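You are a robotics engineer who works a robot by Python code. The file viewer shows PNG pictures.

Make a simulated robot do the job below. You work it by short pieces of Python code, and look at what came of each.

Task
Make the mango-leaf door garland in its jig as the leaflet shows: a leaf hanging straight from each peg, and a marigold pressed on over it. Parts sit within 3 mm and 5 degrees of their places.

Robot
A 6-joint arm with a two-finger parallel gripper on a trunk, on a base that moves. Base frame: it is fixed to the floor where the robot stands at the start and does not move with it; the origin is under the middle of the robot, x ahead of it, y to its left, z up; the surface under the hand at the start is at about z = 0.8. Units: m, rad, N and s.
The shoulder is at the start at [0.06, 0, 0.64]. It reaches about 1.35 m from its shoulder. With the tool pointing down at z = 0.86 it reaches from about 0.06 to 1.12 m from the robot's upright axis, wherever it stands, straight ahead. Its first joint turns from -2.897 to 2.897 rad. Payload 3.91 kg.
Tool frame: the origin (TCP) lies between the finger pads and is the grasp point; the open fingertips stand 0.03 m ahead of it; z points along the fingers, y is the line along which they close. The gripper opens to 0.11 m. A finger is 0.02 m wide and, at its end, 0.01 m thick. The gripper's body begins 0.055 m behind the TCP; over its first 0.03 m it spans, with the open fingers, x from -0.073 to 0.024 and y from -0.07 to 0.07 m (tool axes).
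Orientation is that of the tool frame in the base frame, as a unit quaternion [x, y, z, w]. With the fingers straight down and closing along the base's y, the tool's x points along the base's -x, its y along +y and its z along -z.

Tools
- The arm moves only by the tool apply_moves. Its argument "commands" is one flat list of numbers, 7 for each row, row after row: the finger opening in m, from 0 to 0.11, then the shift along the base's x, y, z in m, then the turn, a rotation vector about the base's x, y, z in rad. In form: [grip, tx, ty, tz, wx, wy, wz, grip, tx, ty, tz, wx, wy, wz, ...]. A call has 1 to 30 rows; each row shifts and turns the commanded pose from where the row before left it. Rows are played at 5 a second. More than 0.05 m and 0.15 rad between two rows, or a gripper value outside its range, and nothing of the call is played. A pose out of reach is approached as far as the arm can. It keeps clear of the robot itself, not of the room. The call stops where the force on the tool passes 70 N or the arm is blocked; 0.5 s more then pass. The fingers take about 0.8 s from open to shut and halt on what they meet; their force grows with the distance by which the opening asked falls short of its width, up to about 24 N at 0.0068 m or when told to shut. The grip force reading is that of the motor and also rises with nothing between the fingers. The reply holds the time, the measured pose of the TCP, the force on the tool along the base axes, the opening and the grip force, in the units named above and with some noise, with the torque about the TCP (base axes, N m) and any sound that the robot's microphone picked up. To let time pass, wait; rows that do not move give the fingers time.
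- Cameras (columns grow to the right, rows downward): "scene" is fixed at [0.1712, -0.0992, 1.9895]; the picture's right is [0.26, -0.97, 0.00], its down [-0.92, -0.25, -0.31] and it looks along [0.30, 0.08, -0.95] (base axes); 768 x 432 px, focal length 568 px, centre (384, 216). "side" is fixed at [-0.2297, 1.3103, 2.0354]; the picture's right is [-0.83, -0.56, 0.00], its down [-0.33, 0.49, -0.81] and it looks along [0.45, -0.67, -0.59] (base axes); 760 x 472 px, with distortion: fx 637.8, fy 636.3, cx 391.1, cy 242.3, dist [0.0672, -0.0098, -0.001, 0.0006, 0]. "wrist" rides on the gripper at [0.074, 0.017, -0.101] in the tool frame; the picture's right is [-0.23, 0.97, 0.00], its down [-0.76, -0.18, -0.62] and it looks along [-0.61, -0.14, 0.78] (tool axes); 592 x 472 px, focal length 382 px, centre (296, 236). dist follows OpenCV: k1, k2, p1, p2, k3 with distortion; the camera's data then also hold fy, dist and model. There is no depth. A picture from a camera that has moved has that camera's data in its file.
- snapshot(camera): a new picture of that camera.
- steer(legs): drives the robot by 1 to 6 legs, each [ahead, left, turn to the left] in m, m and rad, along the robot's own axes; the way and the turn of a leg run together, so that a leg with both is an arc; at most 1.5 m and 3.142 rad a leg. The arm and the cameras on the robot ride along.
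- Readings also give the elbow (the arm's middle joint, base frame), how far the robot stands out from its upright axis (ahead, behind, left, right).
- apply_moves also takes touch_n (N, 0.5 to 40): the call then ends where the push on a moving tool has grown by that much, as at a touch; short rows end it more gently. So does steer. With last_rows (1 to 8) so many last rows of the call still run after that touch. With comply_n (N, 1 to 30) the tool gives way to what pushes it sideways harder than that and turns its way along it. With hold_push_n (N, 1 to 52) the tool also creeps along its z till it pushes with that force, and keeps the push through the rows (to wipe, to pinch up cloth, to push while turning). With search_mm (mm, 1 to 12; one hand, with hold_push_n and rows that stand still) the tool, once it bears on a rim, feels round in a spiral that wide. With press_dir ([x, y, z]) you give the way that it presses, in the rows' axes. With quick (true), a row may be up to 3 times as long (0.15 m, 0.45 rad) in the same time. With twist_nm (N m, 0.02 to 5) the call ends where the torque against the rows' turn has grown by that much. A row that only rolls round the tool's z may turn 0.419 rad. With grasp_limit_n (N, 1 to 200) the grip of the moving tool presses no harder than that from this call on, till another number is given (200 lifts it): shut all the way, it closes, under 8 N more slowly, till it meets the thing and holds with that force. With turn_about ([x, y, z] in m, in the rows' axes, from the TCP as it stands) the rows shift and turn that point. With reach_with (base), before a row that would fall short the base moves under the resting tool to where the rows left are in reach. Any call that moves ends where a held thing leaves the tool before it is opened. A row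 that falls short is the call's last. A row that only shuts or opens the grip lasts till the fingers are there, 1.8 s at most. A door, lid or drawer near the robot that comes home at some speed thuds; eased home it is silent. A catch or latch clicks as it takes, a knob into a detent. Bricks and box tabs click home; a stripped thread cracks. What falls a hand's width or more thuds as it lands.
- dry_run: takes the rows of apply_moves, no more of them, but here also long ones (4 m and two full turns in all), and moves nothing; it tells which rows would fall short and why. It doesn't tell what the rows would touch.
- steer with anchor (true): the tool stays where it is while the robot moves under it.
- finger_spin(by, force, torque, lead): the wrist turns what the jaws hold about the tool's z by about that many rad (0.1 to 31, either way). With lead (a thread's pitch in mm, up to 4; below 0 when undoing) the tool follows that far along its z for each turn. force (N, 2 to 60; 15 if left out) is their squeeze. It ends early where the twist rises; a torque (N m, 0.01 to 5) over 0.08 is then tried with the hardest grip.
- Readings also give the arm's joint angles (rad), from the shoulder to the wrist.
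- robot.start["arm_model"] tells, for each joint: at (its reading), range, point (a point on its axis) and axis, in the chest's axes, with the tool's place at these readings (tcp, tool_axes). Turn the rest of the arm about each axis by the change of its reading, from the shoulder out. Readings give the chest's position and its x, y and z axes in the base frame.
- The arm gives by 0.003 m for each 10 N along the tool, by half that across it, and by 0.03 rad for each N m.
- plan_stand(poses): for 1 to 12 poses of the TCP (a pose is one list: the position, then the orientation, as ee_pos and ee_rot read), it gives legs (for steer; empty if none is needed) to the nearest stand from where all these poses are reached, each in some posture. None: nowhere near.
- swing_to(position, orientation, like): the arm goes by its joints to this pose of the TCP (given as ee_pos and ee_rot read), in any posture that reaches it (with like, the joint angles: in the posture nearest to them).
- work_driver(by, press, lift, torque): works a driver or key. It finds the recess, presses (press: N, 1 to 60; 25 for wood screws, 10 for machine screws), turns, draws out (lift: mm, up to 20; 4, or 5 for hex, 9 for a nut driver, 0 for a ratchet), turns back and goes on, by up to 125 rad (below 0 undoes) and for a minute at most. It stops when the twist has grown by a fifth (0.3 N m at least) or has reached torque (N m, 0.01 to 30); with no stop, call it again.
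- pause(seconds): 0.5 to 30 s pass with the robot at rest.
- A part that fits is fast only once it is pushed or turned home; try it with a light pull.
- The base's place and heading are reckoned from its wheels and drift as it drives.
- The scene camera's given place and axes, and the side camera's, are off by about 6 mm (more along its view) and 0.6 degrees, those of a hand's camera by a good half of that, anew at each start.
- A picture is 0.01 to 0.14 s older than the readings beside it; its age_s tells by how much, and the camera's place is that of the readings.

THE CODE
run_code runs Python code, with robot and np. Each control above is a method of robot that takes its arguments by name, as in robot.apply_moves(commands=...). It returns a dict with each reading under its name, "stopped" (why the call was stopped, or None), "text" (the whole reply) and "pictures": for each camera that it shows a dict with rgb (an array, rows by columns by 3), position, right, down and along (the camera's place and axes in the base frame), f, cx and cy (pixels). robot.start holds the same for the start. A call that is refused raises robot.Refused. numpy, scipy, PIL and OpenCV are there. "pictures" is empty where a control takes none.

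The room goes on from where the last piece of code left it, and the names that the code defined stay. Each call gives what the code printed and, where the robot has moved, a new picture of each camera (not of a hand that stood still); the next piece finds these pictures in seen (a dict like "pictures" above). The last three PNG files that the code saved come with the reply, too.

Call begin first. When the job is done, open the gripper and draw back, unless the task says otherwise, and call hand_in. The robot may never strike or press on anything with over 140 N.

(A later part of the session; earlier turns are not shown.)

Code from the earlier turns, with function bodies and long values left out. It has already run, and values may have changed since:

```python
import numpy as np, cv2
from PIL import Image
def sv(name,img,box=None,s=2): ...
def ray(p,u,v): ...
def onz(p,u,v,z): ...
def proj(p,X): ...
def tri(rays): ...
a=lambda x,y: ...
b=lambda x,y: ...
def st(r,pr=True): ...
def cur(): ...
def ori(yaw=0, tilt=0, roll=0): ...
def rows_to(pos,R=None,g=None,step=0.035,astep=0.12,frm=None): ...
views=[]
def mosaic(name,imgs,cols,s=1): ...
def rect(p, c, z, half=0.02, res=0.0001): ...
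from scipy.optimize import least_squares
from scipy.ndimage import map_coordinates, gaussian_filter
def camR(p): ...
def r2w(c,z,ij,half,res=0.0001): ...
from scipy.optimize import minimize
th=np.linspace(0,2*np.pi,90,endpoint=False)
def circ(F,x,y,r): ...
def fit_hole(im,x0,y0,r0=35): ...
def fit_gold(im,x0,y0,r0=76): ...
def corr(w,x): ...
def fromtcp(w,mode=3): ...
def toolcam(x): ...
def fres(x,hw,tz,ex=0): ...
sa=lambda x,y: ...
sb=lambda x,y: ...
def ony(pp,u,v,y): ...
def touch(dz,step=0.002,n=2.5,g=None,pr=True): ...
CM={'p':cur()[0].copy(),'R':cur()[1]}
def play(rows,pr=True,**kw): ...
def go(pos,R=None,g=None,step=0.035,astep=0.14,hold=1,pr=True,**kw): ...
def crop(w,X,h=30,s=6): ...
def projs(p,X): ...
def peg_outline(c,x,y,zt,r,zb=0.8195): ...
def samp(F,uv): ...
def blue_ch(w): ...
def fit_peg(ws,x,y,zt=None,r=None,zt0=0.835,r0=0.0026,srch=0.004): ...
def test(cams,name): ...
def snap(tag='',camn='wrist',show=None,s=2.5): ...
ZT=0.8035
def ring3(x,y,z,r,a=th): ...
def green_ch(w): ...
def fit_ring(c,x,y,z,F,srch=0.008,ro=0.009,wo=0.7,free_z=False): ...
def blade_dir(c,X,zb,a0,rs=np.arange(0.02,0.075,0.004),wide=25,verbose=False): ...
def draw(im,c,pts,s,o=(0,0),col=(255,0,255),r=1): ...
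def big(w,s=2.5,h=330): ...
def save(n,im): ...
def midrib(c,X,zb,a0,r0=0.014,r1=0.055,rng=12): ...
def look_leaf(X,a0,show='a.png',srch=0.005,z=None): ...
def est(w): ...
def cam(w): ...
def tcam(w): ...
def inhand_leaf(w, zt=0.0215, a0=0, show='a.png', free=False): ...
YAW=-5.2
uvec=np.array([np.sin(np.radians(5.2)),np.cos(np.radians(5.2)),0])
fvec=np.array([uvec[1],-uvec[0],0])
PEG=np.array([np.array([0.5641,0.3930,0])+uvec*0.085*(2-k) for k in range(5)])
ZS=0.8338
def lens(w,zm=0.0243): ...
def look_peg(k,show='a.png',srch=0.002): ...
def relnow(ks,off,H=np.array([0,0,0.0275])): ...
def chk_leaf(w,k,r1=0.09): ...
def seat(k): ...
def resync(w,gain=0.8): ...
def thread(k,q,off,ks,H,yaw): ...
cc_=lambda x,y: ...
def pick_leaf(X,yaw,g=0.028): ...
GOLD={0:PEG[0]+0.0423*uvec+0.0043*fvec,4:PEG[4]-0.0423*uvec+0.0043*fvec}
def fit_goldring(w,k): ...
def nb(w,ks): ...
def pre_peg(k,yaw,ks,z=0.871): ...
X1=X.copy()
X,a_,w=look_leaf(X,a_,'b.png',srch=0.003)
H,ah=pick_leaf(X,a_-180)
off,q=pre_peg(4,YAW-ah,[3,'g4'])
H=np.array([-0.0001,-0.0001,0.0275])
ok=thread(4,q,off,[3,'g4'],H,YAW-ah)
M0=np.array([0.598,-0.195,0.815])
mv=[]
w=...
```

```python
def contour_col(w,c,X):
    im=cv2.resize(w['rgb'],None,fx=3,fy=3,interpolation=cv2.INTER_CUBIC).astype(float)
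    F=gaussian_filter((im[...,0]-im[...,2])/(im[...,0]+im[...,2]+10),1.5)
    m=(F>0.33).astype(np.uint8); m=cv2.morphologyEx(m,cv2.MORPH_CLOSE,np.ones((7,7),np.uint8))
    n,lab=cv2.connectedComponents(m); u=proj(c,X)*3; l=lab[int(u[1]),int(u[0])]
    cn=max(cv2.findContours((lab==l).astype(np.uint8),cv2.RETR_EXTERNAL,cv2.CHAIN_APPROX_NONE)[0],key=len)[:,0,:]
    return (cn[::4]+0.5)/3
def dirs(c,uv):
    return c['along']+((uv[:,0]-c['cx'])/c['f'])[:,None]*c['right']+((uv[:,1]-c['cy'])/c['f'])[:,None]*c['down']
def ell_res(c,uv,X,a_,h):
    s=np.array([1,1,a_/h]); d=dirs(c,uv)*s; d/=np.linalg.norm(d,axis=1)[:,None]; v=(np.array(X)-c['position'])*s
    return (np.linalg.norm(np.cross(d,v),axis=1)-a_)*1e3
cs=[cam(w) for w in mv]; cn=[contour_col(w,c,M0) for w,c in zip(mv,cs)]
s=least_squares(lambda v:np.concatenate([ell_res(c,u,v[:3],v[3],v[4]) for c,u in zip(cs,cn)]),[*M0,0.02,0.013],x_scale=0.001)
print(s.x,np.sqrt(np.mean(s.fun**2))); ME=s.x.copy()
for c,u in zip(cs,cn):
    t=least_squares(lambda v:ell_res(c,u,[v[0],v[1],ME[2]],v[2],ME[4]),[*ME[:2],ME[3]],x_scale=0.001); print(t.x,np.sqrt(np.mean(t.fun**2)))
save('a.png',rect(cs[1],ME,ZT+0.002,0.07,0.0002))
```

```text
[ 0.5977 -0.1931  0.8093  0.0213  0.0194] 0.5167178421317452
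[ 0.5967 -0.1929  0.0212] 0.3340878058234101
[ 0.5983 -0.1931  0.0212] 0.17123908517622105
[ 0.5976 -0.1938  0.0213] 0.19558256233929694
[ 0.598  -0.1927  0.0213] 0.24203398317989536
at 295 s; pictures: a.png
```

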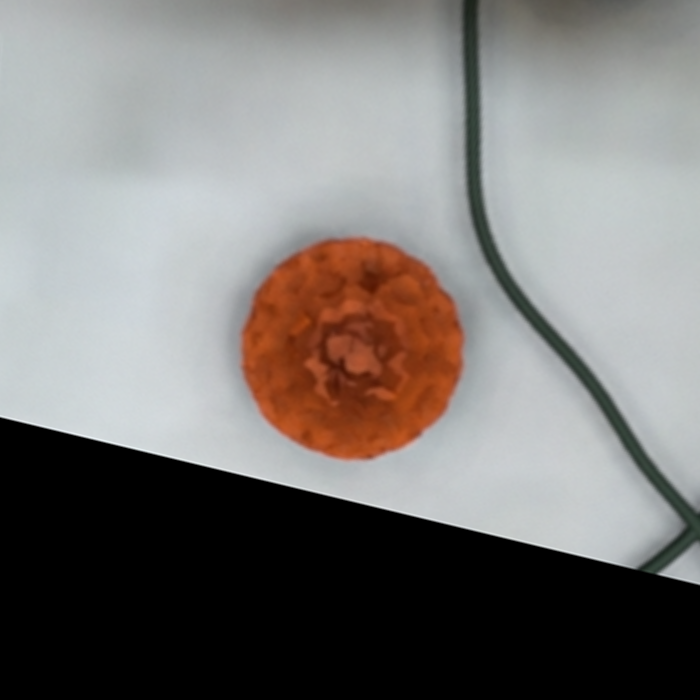

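```python
MA,MH,MZ=0.0213,0.0194,0.8093
def fit_mg(w,c,X,z,kind='col',mask=None,show=None,srch=0.006,sc=4):
    # edge-based fit of dome outline; c camera (z up)
    im=w['rgb'].astype(float)
    F=gaussian_filter((im[...,0]-im[...,2])/(im[...,0]+im[...,2]+10),0.5)
    def outline(x,y,r,ang):
        s=np.array([1,1,MA/MH]); C_=np.array([x,y,z]); v=(C_-c['position'])*s; D_=np.linalg.norm(v); v/=D_
        e1=np.cross(v,[0,0,1.]); e1/=np.linalg.norm(e1); e2=np.cross(e1,v)
        rr=r*np.sqrt(1-(r/D_)**2)
        return C_+(-v*r*r/D_+rr*(np.cos(ang)[:,None]*e1+np.sin(ang)[:,None]*e2))/s
    ang=th if mask is None else mask
    f=lambda q:-np.mean(samp(F,projs(c,outline(q[0]*1e-3,q[1]*1e-3,MA-0.0008,ang)))-samp(F,projs(c,outline(q[0]*1e-3,q[1]*1e-3,MA+0.0008,ang))))
    g=np.arange(-srch*1e3,srch*1e3+.1,1)
    best=min((f([X[0]*1e3+a,X[1]*1e3+b]),X[0]*1e3+a,X[1]*1e3+b) for a in g for b in g)
    s=minimize(f,best[1:],method='Nelder-Mead',options={'initial_simplex':np.array(best[1:])+np.array([[0,0],[0.5,0],[0,0.5]]),'xatol':0.01})
    q=np.r_[s.x*1e-3,z]
    if show:
        u=proj(c,q); o=(int(u[0])-110,int(u[1])-100)
        I=np.array(Image.fromarray(w['rgb']).crop((o[0],o[1],o[0]+220,o[1]+200)).resize((220*sc,200*sc),Image.BICUBIC))
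        draw(I,c,outline(q[0],q[1],MA,ang),sc,o,(0,255,255),2); save(show,I)
    return q,-s.fun
def tcam_up(w):
    T=tcam(w); M=np.diag([1,-1,-1.])
    for k in('position','right','down','along'): T[k]=M@T[k]
    return T
XM=ME[:3].copy()
go([XM[0],XM[1],0.895],ori(-45),g=0.056,pr=False)
go([XM[0],XM[1],0.865],ori(-45),g=0.056,step=0.01,hold=4)
w=snap('mg'); resync(w,0.3); print(fit_mg(w,cam(w),XM,MZ,show='a.png'))
go([XM[0],XM[1],0.835],ori(-45),g=0.056,step=0.005,hold=1,touch_n=4)
r=touch(0.008,0.0007,2.0)
play([[0.056,0,0,0.001,0,0,0],[0.056,0,0,0,0,0,0]],pr=False)
w=snap('mg'); print('tool',fit_mg(w,tcam_up(w),[0,0],-0.0215,show='b.png'))
```

```text
t 300.2 pos [ 0.5977 -0.1922  0.8652] x [-0.7081  0.7061 -0.0018] z [ 0.0018 -0.0008 -1.    ] F [-0.1, -0.2, 0.3] M [0.0, 0.02, 0.02] op 0.0561 gf 0.0 stop None
resync [-0.0538  1.3327  0.3496]
(array([ 0.5979, -0.1929,  0.8093]), np.float64(0.5469749945403203))
t 302.4 pos [ 0.5978 -0.1933  0.8349] x [-0.7081  0.7061 -0.0018] z [ 0.0018 -0.0008 -1.    ] F [-0.6, 0.1, -0.3] M [0.0, -0.01, -0.04] op 0.0561 gf 0.1 stop None
t 305.0 pos [ 0.598  -0.1929  0.8295] x [-0.7081  0.7061 -0.0018] z [ 0.0018 -0.0008 -1.    ] F [1.3, -0.8, 0.5] M [-0.02, 0.0, 0.04] op 0.0561 gf 0.1 stop stopped in row 11: the force on the tool changed by as much as was asked; the commanded pose now lies on the row's line, as far along as the tool got
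tool (array([ 0.0005, -0.0003, -0.0215]), np.float64(0.5609907706644861))
at 306 s; pictures: scene, wrist, side, a.png, b.png
```

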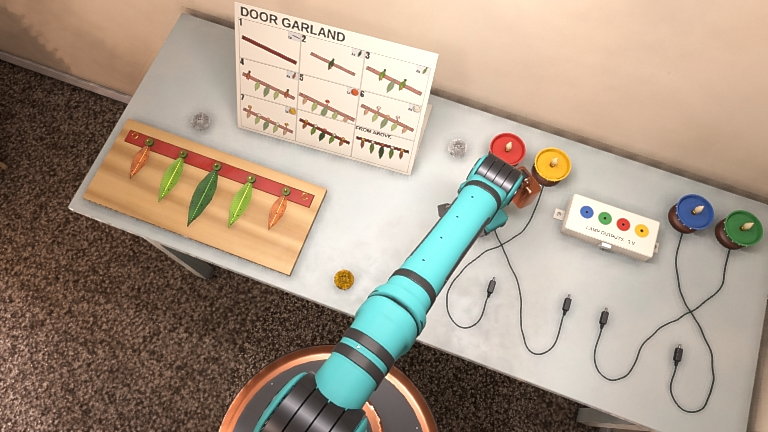

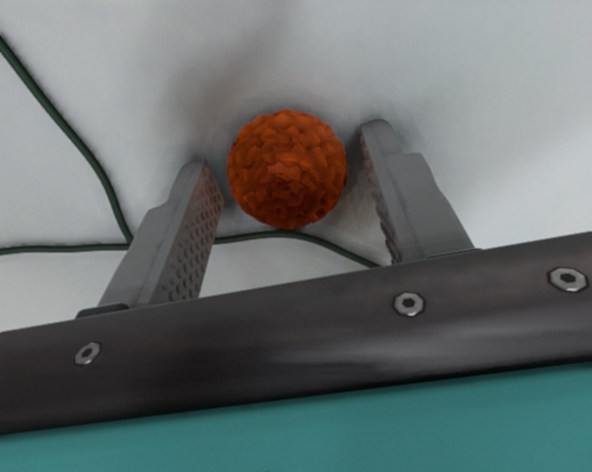

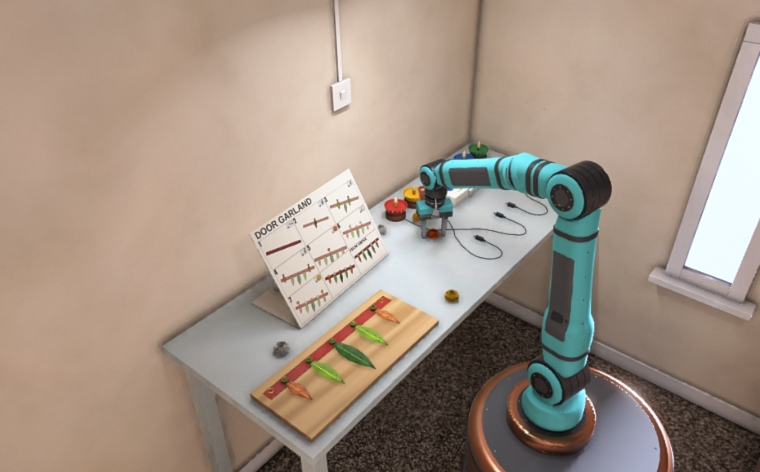

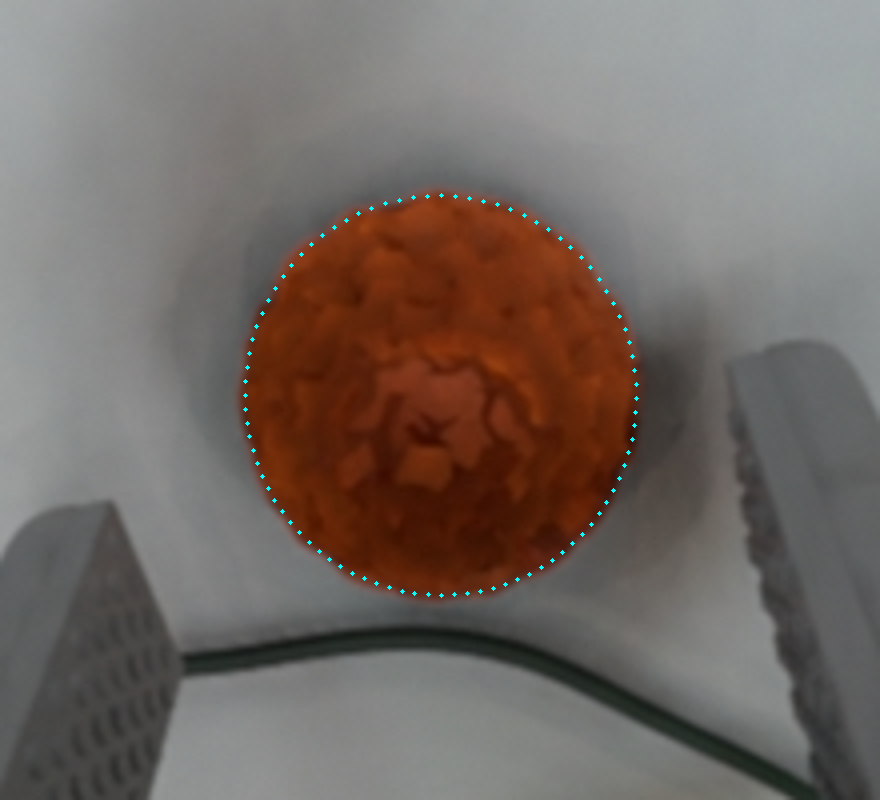

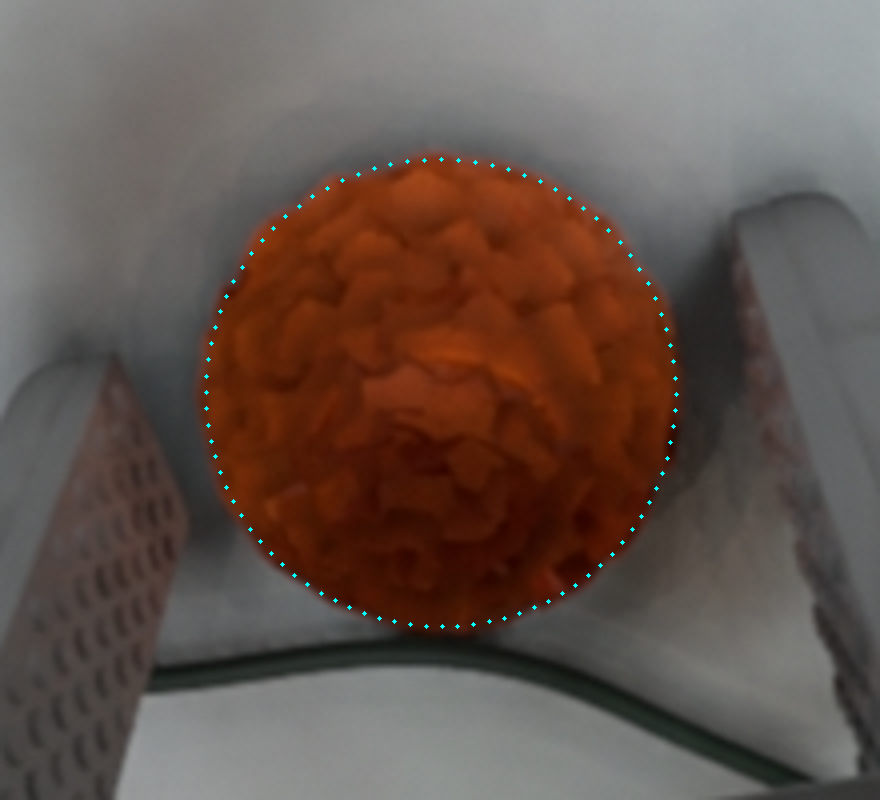

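```python
MASK=np.radians(np.r_[np.arange(35,146,4),np.arange(215,326,4)])
play([[0.0,0,0,0,0,0,0]]*3,grasp_limit_n=18)
w=snap('mg'); print('tool',fit_mg(w,tcam_up(w),[0,0],-0.0215,mask=MASK,show='a.png',srch=0.003))
go(CM['p']+[0,0,0.06],step=0.01,hold=3)
w=snap('mg'); Hm,_=fit_mg(w,tcam_up(w),[0,0],-0.0215,mask=MASK,show='b.png',srch=0.003); print(Hm,_)
```

```text
t 307.0 pos [ 0.5971 -0.1935  0.8304] x [-0.7068  0.7074 -0.0023] z [-0.0023 -0.0055 -1.    ] F [-0.6, 0.4, 1.0] M [-0.02, 0.01, 0.03] op 0.0407 gf 16.2 stop None
tool (array([-0.0001,  0.0002, -0.0215]), np.float64(0.5577663601923454))
t 309.1 pos [ 0.597  -0.1931  0.8914] x [-0.7068  0.7074 -0.0023] z [-0.0023 -0.0055 -1.    ] F [-0.3, 0.5, -0.3] M [0.0, 0.01, -0.02] op 0.0407 gf 16.9 stop None
[-0.      0.0003 -0.0215] 0.6016812895119885
at 309 s; pictures: scene, wrist, side, a.png, b.png
```

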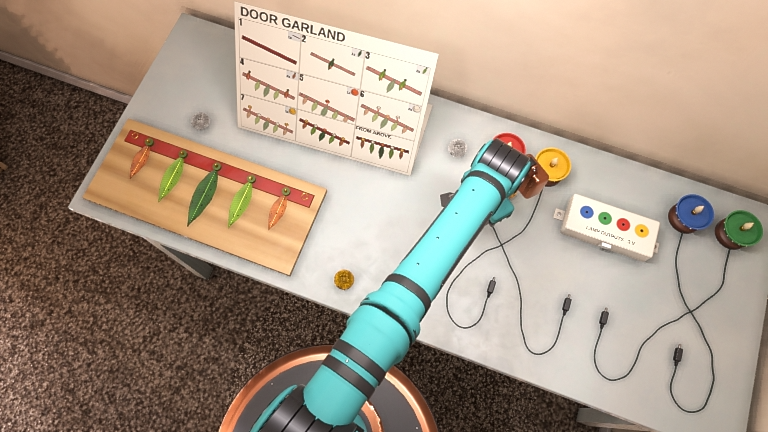

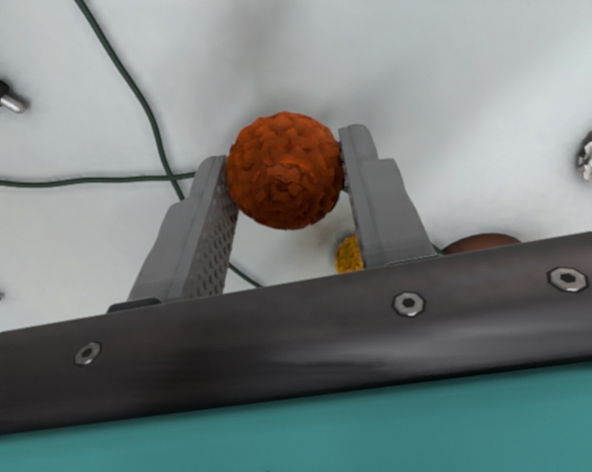

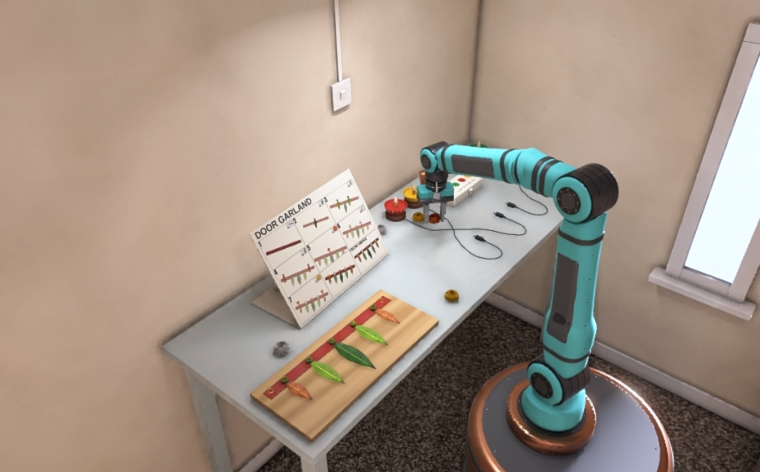

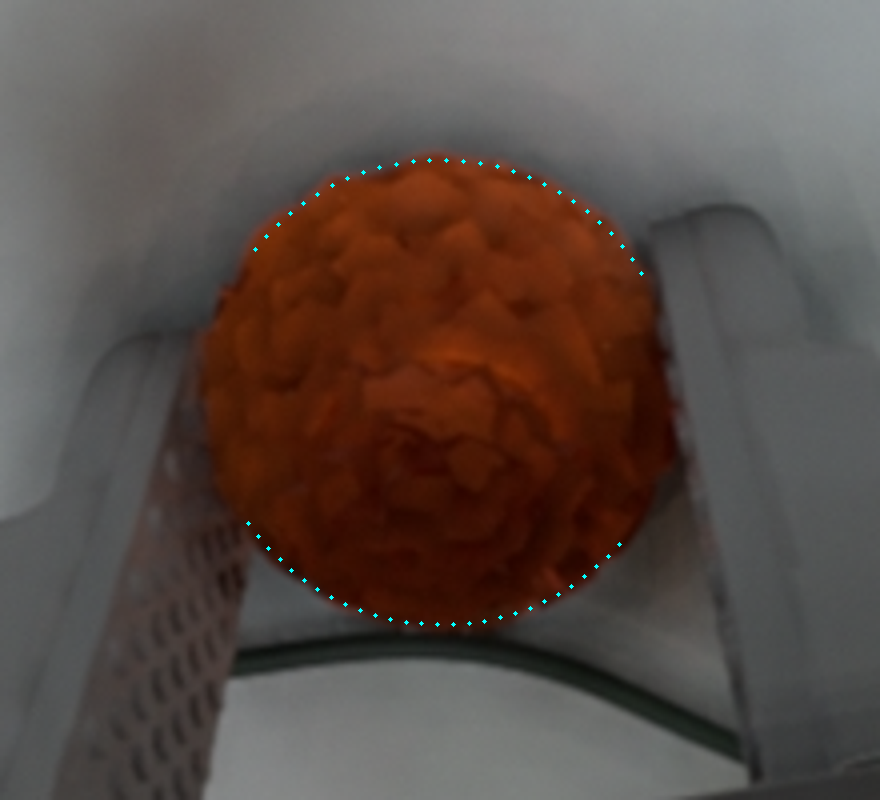

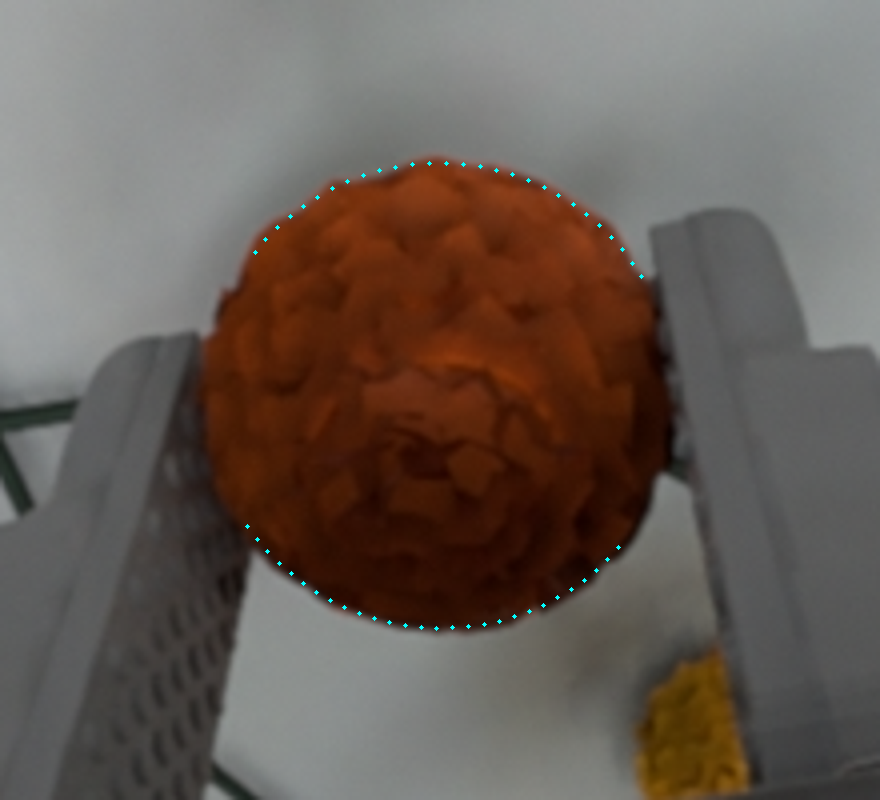

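```python
def tip_ch(w):
    im=w['rgb'].astype(float); return gaussian_filter((im[...,0]-im[...,2])/(im[...,0]+im[...,2]+20),0.4)
def fit_tip(w,k,srch=0.003):
    # peg over a green eyelet: red-minus-green picks out brass from the eyelet
    c=cam(w); im=w['rgb'].astype(float)
    F1=gaussian_filter((im[...,0]-im[...,2])/(im[...,0]+im[...,2]+20),0.4); F2=blue_ch(w); F=np.minimum(F1,F2*1.5)
    def ol(q,r): return peg_outline(c,q[0]*1e-3,q[1]*1e-3,ZS,r,zb=0.8262)[:45]
    f=lambda q:-np.mean(samp(F,projs(c,ol(q,0.0020)))-samp(F,projs(c,ol(q,0.0031))))
    x,y=PEG[k,:2]*1e3; g=np.arange(-srch*1e3,srch*1e3+.1,0.75)
    best=min((f([x+a,y+b]),x+a,y+b) for a in g for b in g)
    s=minimize(f,best[1:],method='Nelder-Mead',options={'initial_simplex':np.array(best[1:])+np.array([[0,0],[0.5,0],[0,0.5]]),'xatol':0.01})
    q=s.x*1e-3; im,o=crop(w,[*q,0.829],28,6); draw(im,c,ol(s.x,0.00255),6,o,(0,255,255))
    return q,-s.fun,im
def pre_mg(k,ks):
    tgt=PEG[k]-0.045*fvec+0.004*uvec
    go([tgt[0],tgt[1],0.905],ori(YAW),step=0.04,pr=False)
    go([tgt[0],tgt[1],0.872],ori(YAW),step=0.008,hold=5)
    resync(snap('s'),0.5); w=snap('pm')
    R_=[fit_tip(w,j) for j in [k]+ks]
    for j,(q,sc,_) in zip([k]+ks,R_): print(j,(q-PEG[j,:2])*1e3,round(sc,3))
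    mosaic('a.png',[x[2] for x in R_],3)
    return R_[0][0],w
go([0.56,-0.15,0.915],ori(-30),pr=False,hold=0)
go([0.52,0.1,0.915],ori(YAW),pr=False,hold=0)
q,wA=pre_mg(2,[1,3])
print(fit_mg(wA,tcam_up(wA),[0,0],-0.0215,mask=MASK,show='b.png',srch=0.003))
```

```text
t 317.5 pos [0.5197 0.3995 0.8721] x [-0.9961  0.0879 -0.0061] z [ 0.0059 -0.0023 -1.    ] F [0.0, -0.1, 0.4] M [0.0, 0.0, 0.01] op 0.0407 gf 16.5 stop None
resync [-1.0262 -0.9199  0.0851]
2 [-2.348  1.989] 0.189
1 [-1.9296 -0.2739] 0.206
3 [-4.0289 -0.0777] 0.164
(array([ 0.0002,  0.0002, -0.0215]), np.float64(0.31499329206698284))
at 318 s; pictures: scene, wrist, side, a.png, b.png
```

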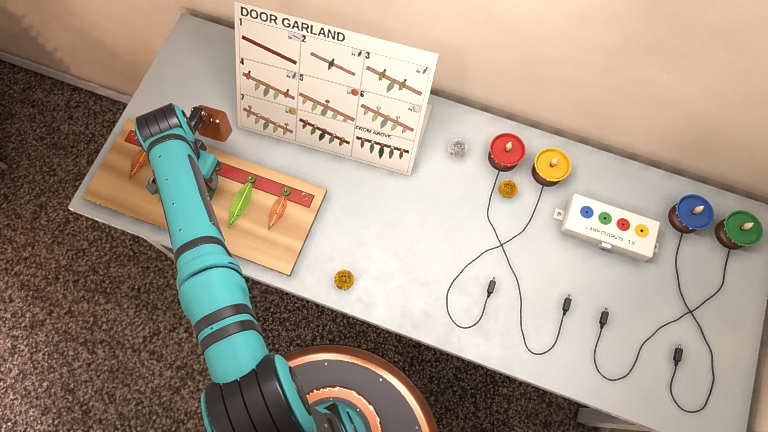

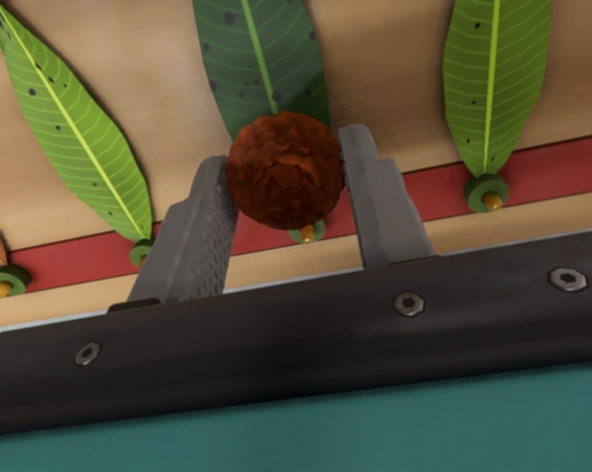

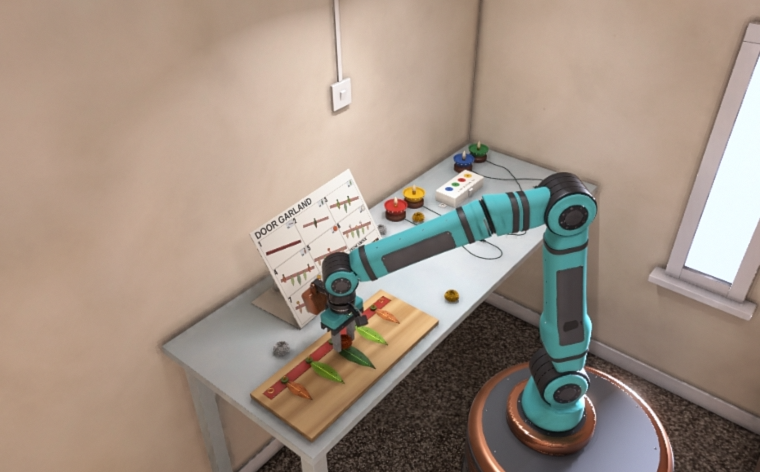

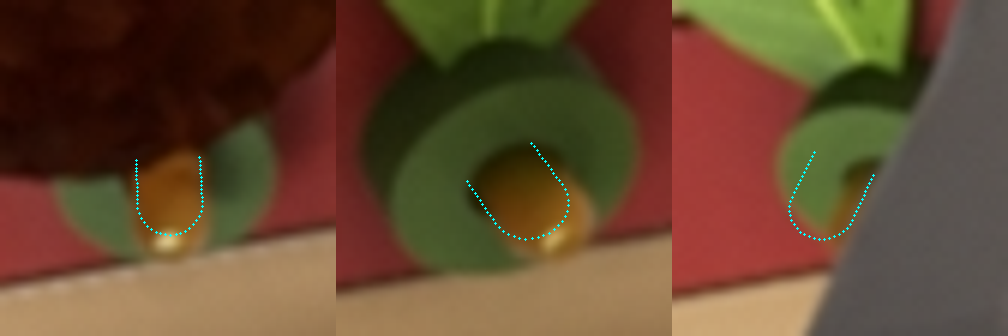

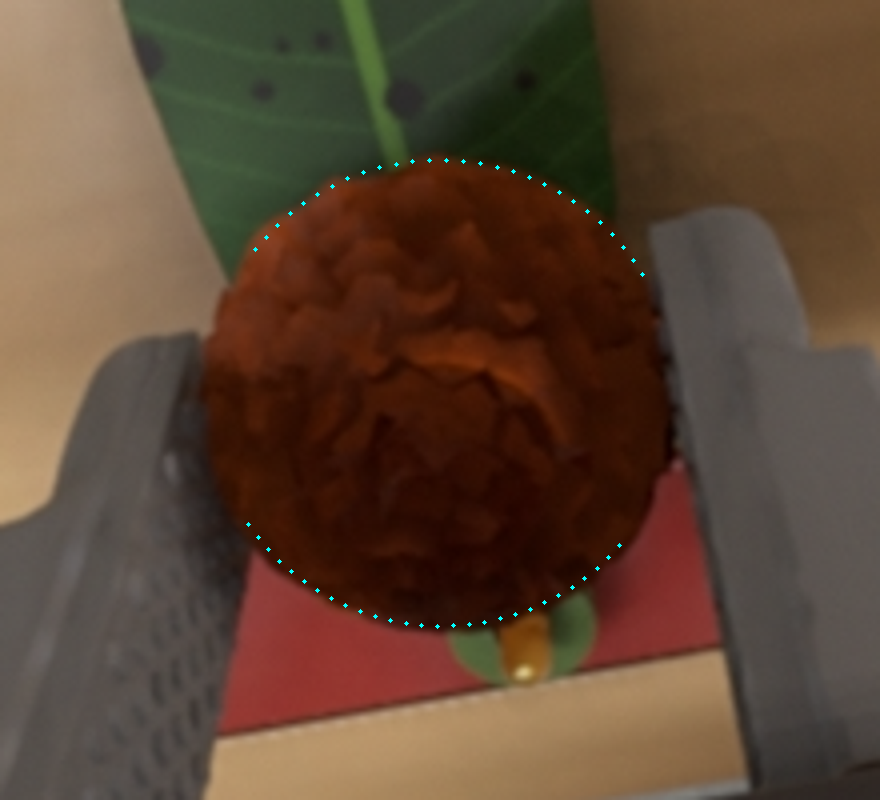

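```python
def eye_outline(c,x,y,r,z0=0.8205,z1=0.8265):
    C_=np.array([x,y,0]); v=C_-c['position']; v[2]=0; v/=np.linalg.norm(v)
    a=np.linspace(0,2*np.pi,72,endpoint=False); d=np.stack([np.cos(a),np.sin(a),0*a],1)
    far=d@v>0; P_=C_+r*d; P_[:,2]=np.where(far,z1,z0)
    keep=(d@(-fvec)<0.72)&(d@v<0.90)
    return P_[keep]
def fit_eye(w,k,srch=0.003):
    c=cam(w); im=w['rgb'].astype(float)
    # linear red excess: high on the band, about nil or less on the eyelet
    F=gaussian_filter(np.clip(im[...,0]-1.0*im[...,1],-5,None),0.4)
    f=lambda q:-np.mean(samp(F,projs(c,eye_outline(c,q[0]*1e-3,q[1]*1e-3,0.0097)))-samp(F,projs(c,eye_outline(c,q[0]*1e-3,q[1]*1e-3,0.0083))))
    x,y=PEG[k,:2]*1e3; g=np.arange(-srch*1e3,srch*1e3+.1,0.75)
    best=min((f([x+a,y+b]),x+a,y+b) for a in g for b in g)
    s=minimize(f,best[1:],method='Nelder-Mead',options={'initial_simplex':np.array(best[1:])+np.array([[0,0],[0.5,0],[0,0.5]]),'xatol':0.01})
    q=s.x*1e-3; im,o=crop(w,[*q,0.826],36,6); draw(im,c,eye_outline(c,*q,0.009),6,o,(0,255,255)); draw(im,c,peg_outline(c,*q,ZS,0.00255,zb=0.8262)[:45],6,o,(255,255,0))
    return q,-s.fun,im
print((fit_eye(wA,1)[0]-PEG[1,:2])*1e3)
HM=np.array([0.0,-0.0001,0.0275])
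def rel_mg(k,ks,HM,show='a.png'):
    w=snap('al'); p,Rm=est(w); ds=[];ims=[]
    for j in ks:
        if isinstance(j,str): ds.append(fit_goldring(w,int(j[1]))-GOLD[int(j[1])][:2])
        else:
            q,sc,im=fit_eye(w,j); ds.append(q-PEG[j,:2]); ims.append(im); print('  eye',j,ds[-1]*1e3,round(sc,1))
    if ims: mosaic(show,ims,len(ims))
    e=PEG[k,:2]+np.mean(ds,0)-(p+Rm@HM)[:2]; print('peg - socket (mm)',e*1e3); return e,w
go([PEG[2,0],PEG[2,1]+0.0005,0.869],ori(YAW),step=0.008,hold=5)
e,w=rel_mg(2,[1,3],HM)
```

```text
[1.2932 1.1961]
t 319.8 pos [0.5656 0.3947 0.8696] x [-0.9961  0.0879 -0.0061] z [ 0.0059 -0.0023 -1.    ] F [-0.4, 0.7, -0.2] M [0.01, 0.03, -0.01] op 0.0407 gf 16.4 stop None
  eye 1 [0.1986 0.6732] 34.2
  eye 3 [-0.1185  0.3827] 45.8
peg - socket (mm) [-0.1845  0.1531]
at 320 s; pictures: scene, wrist, side, a.png
```

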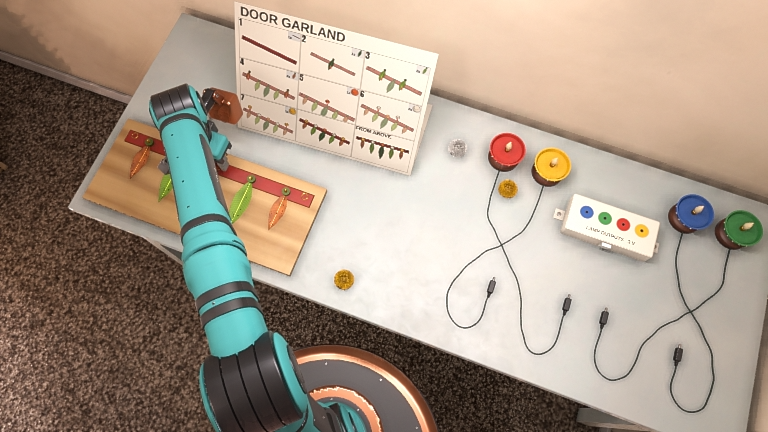

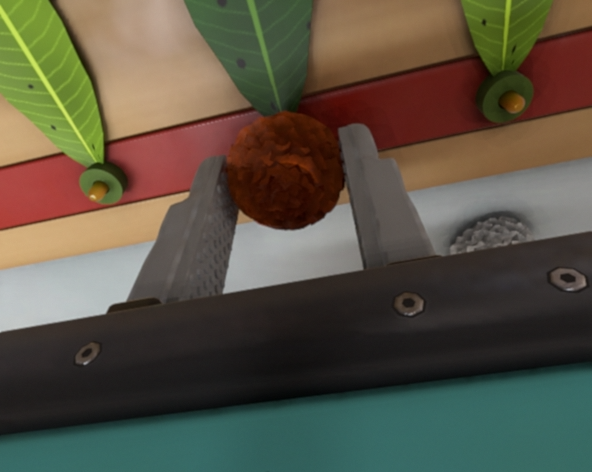

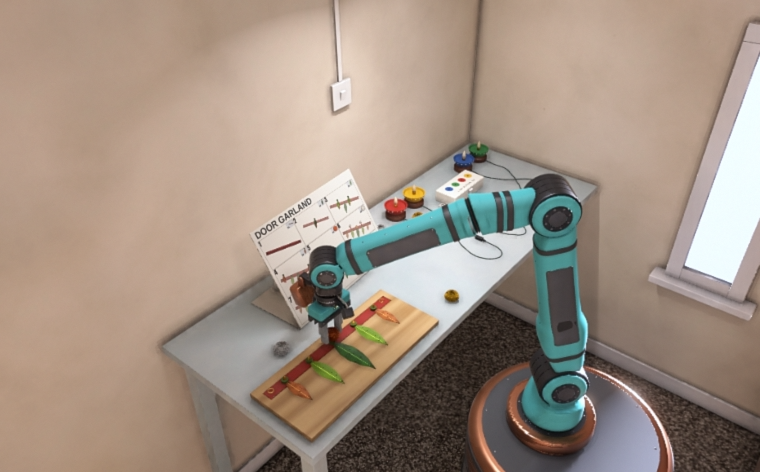

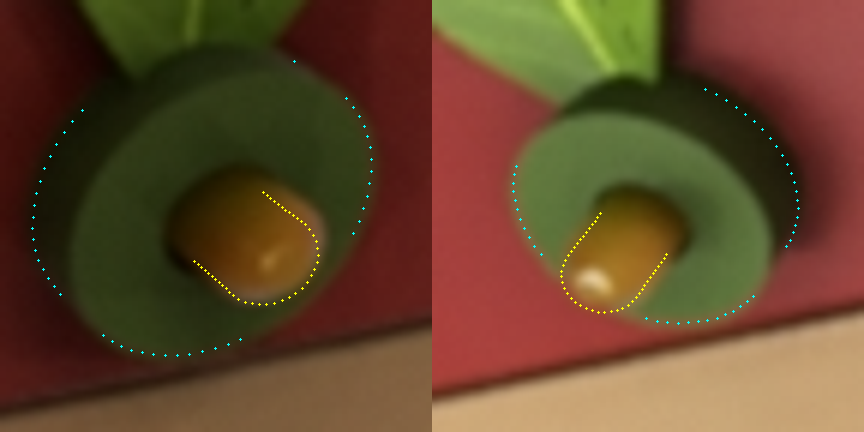

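```python
def extra(r): return [l for l in r['text'].split('\n') if not any(l.startswith(k) for k in('t:','ee_','wrist_f','moment','opening','grasp_f','joint','elbow','robot x','stands','chest'))]
play([[0,-0.0002,0.0003,-0.001,0,0,0]],pr=False)
r=touch(0.016,0.0007,3); print(extra(r))
r=st(robot.pause(seconds=0.6)); print(extra(r)); print(CM['p'])
w=snap('mg'); print(fit_mg(w,tcam_up(w),[0,0],-0.0215,mask=MASK,show='b.png',srch=0.003))
```

```text
t 325.1 pos [0.565  0.3929 0.856 ] x [-0.9961  0.0879 -0.006 ] z [ 0.006  -0.0003 -1.    ] F [0.4, 1.8, 2.4] M [0.08, 0.02, -0.02] op 0.0407 gf 16.7 stop stopped in row 22: the force on the tool changed by as much as was asked; the commanded pose now lies on the row's line, as far along as the tool got
['heard: snap', "stopped in row 22: the force on the tool changed by as much as was asked; the commanded pose now lies on the row's line, as far along as the tool got"]
t 325.7 pos [0.5654 0.3931 0.856 ] x [-0.9961  0.0879 -0.006 ] z [ 0.006  -0.0003 -1.    ] F [1.9, 0.1, 1.6] M [0.06, -0.06, -0.01] op 0.0407 gf 16.5 stop None
['mean force: [0.84, 0.89, 1.45]']
[0.5644 0.3938 0.856 ]
(array([-0.0002,  0.0005, -0.0215]), np.float64(0.31922104568483645))
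at 326 s; pictures: scene, wrist, side, b.png
```

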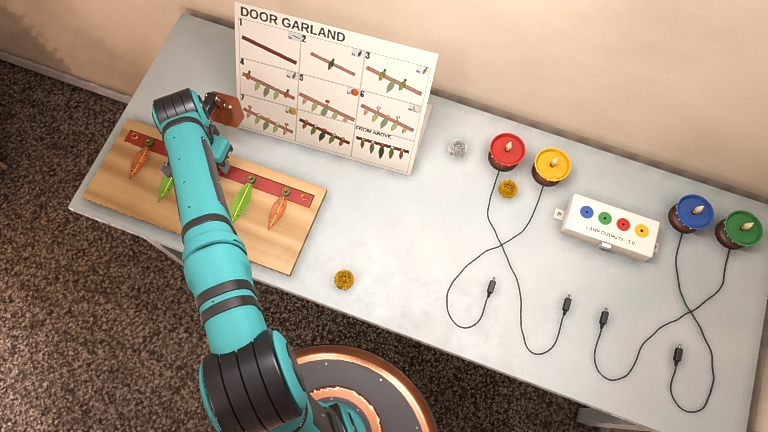

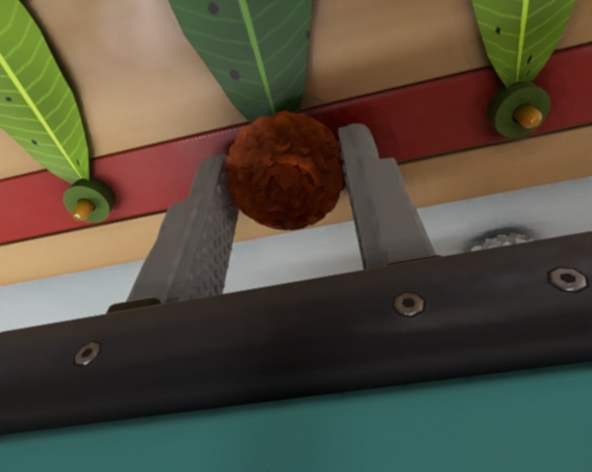

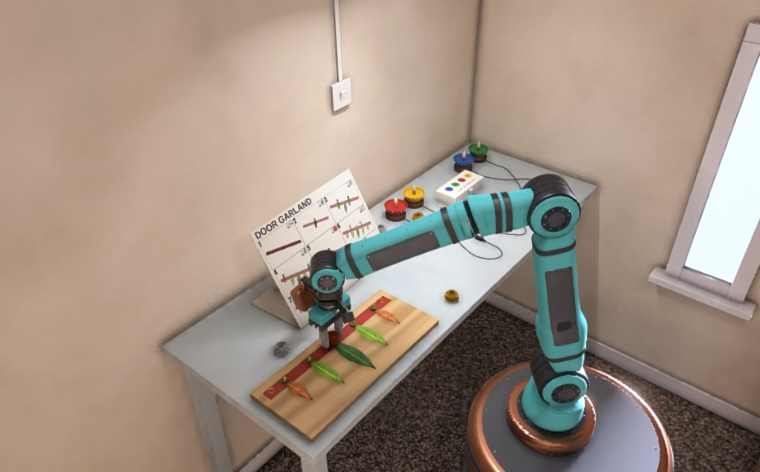

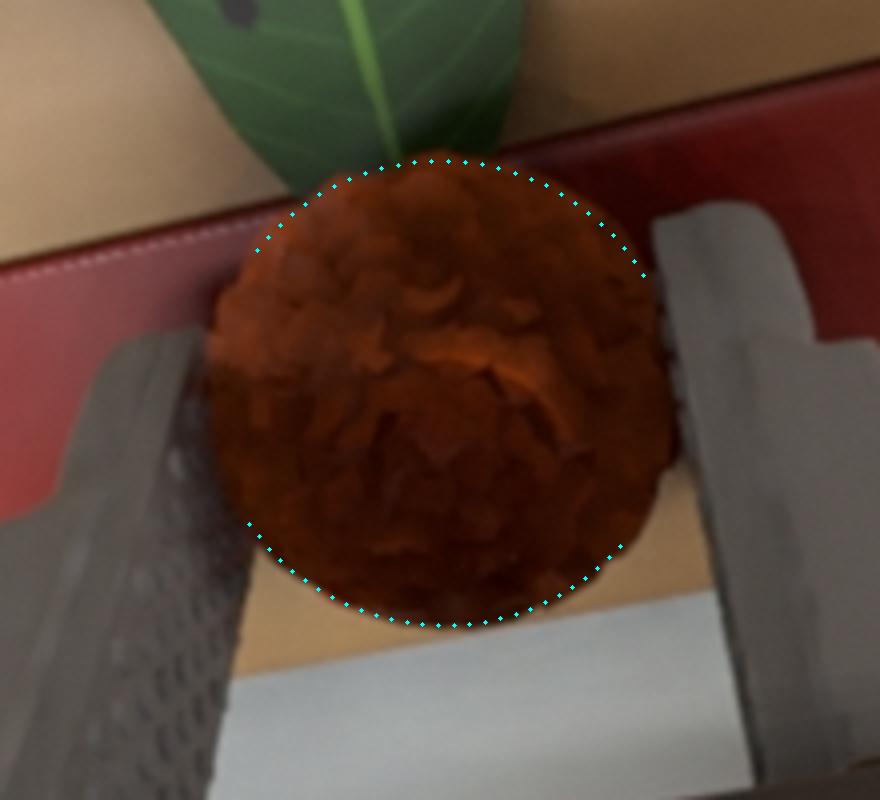

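```python
def meanF(sec=0.8):
    r=st(robot.pause(seconds=sec),False); print('   z',r['ee_pos'][2],extra(r)); return r
r=touch(0.004,0.0004,7); print(extra(r)); meanF()
w1=snap('pressed')
z0=CM['p'][2]
for i in range(6):
    r=play([[0,0,0,0.0006,0,0,0]]+[[0,0,0,0,0,0,0]]*4,pr=False); print(i,r['ee_pos'][2],extra(r))
    mf=[l for l in r['text'].split('\n') if l.startswith('mean force')]
    fz=eval(mf[0].split(':')[1])[2]
    if fz<-1.5: break
w2=snap('pulled')
mosaic('a.png',[w1['rgb'][:300],w2['rgb'][:300]],1,2.2)
```

```text
t 327.9 pos [0.5655 0.3929 0.856 ] x [-0.9961  0.0879 -0.004 ] z [ 0.004  -0.0002 -1.    ] F [-0.2, 1.6, 0.9] M [0.1, -0.01, 0.03] op 0.0407 gf 16.8 stop stopped in row 8: the force on the tool changed by as much as was asked; the commanded pose now lies on the row's line, as far along as the tool got
["stopped in row 8: the force on the tool changed by as much as was asked; the commanded pose now lies on the row's line, as far along as the tool got"]
   z 0.856 ['mean force: [-0.25, 1.13, 1.77]']
0 0.8561 ['mean force: [-0.02, 0.03, -0.98]']
1 0.8562 ['mean force: [0.06, -0.19, -0.96]']
2 0.8575 ['mean force: [-0.19, -0.07, -1.79]']
at 332 s; pictures: scene, wrist, side, a.png
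```

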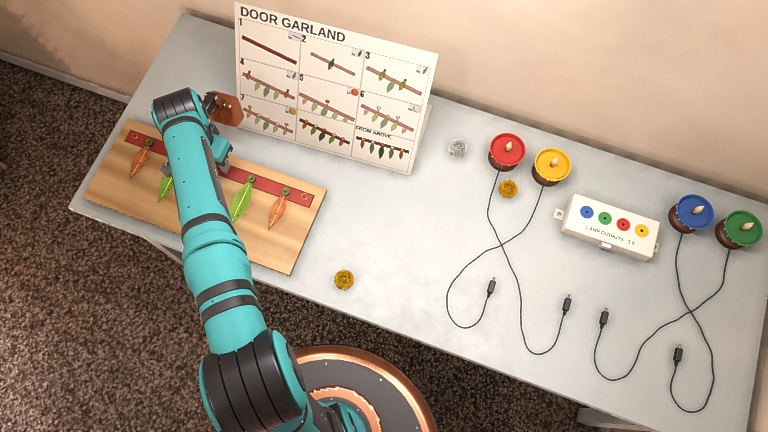

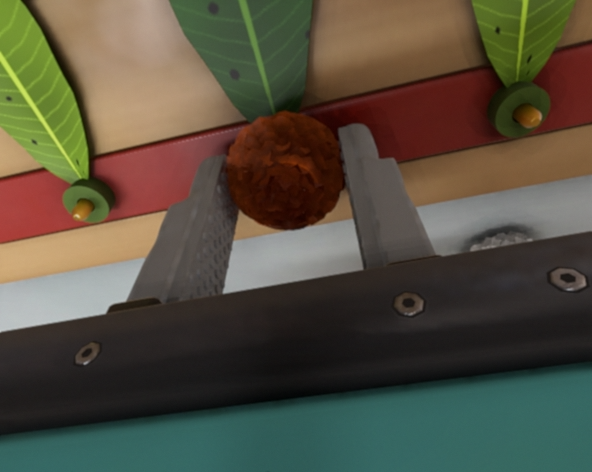

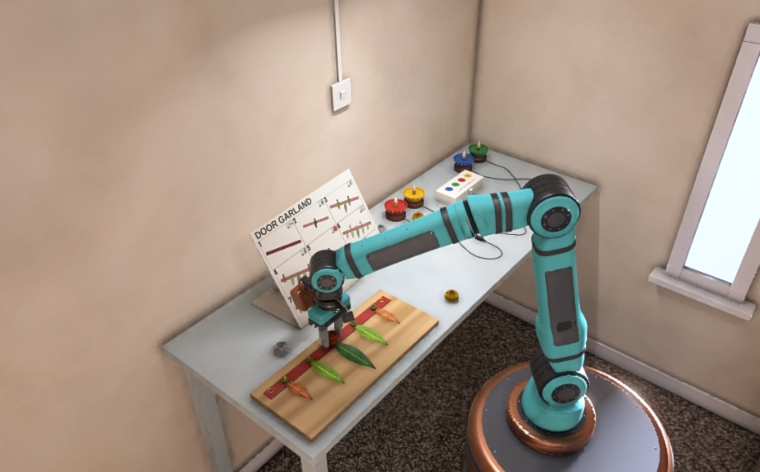

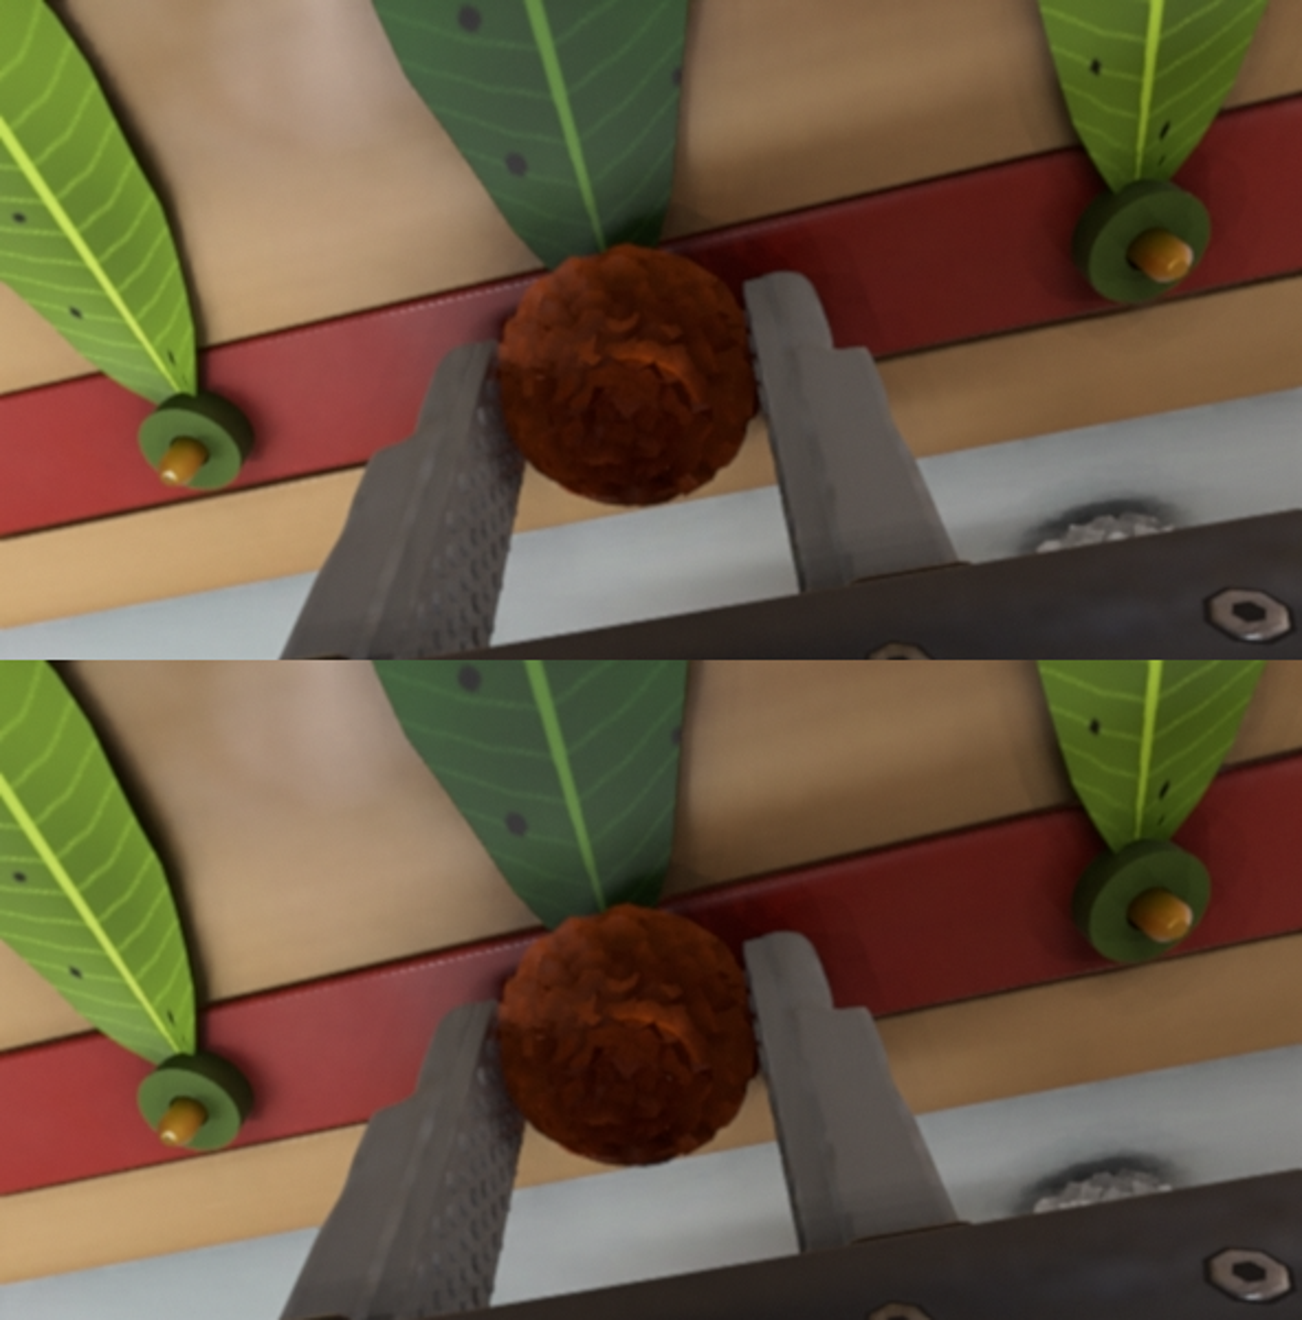

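```python
def height_from_eyes(w,ks):
    c=cam(w); q=[fit_eye(w,j)[0] for j in ks]; L=np.linalg.norm(q[0]-q[1]); h=c['position'][2]-0.8235
    return est(w)[0][2]+h*(0.085*abs(ks[0]-ks[1])/L-1)
print('height by picture, pressed',height_from_eyes(w1,[1,3]),est(w1)[0])
r=touch(0.009,0.0005,14); print(extra(r)); meanF()
w3=snap('pressed2'); print(height_from_eyes(w3,[1,3]),est(w3)[0]); print(fit_mg(w3,tcam_up(w3),[0,0],-0.0215,mask=MASK,srch=0.003))
mosaic('a.png',[w1['rgb'][:300],w3['rgb'][:300]],1,2.2)
```

```text
height by picture, pressed 0.85508873911454 [0.5644 0.3936 0.8563]
t 335.7 pos [0.5634 0.3932 0.856 ] x [-0.9961  0.0879 -0.006 ] z [ 0.006  -0.0003 -1.    ] F [-0.5, 0.5, 11.6] M [0.04, 0.05, 0.01] op 0.0407 gf 17.6 stop None
[]
   z 0.8555 ['mean force: [-0.97, 1.01, 11.4]']
0.8533675917412705 [0.564  0.3934 0.852 ]
(array([-0.0015,  0.0008, -0.0215]), np.float64(0.29293351828750314))
at 337 s; pictures: scene, wrist, side, a.png
```

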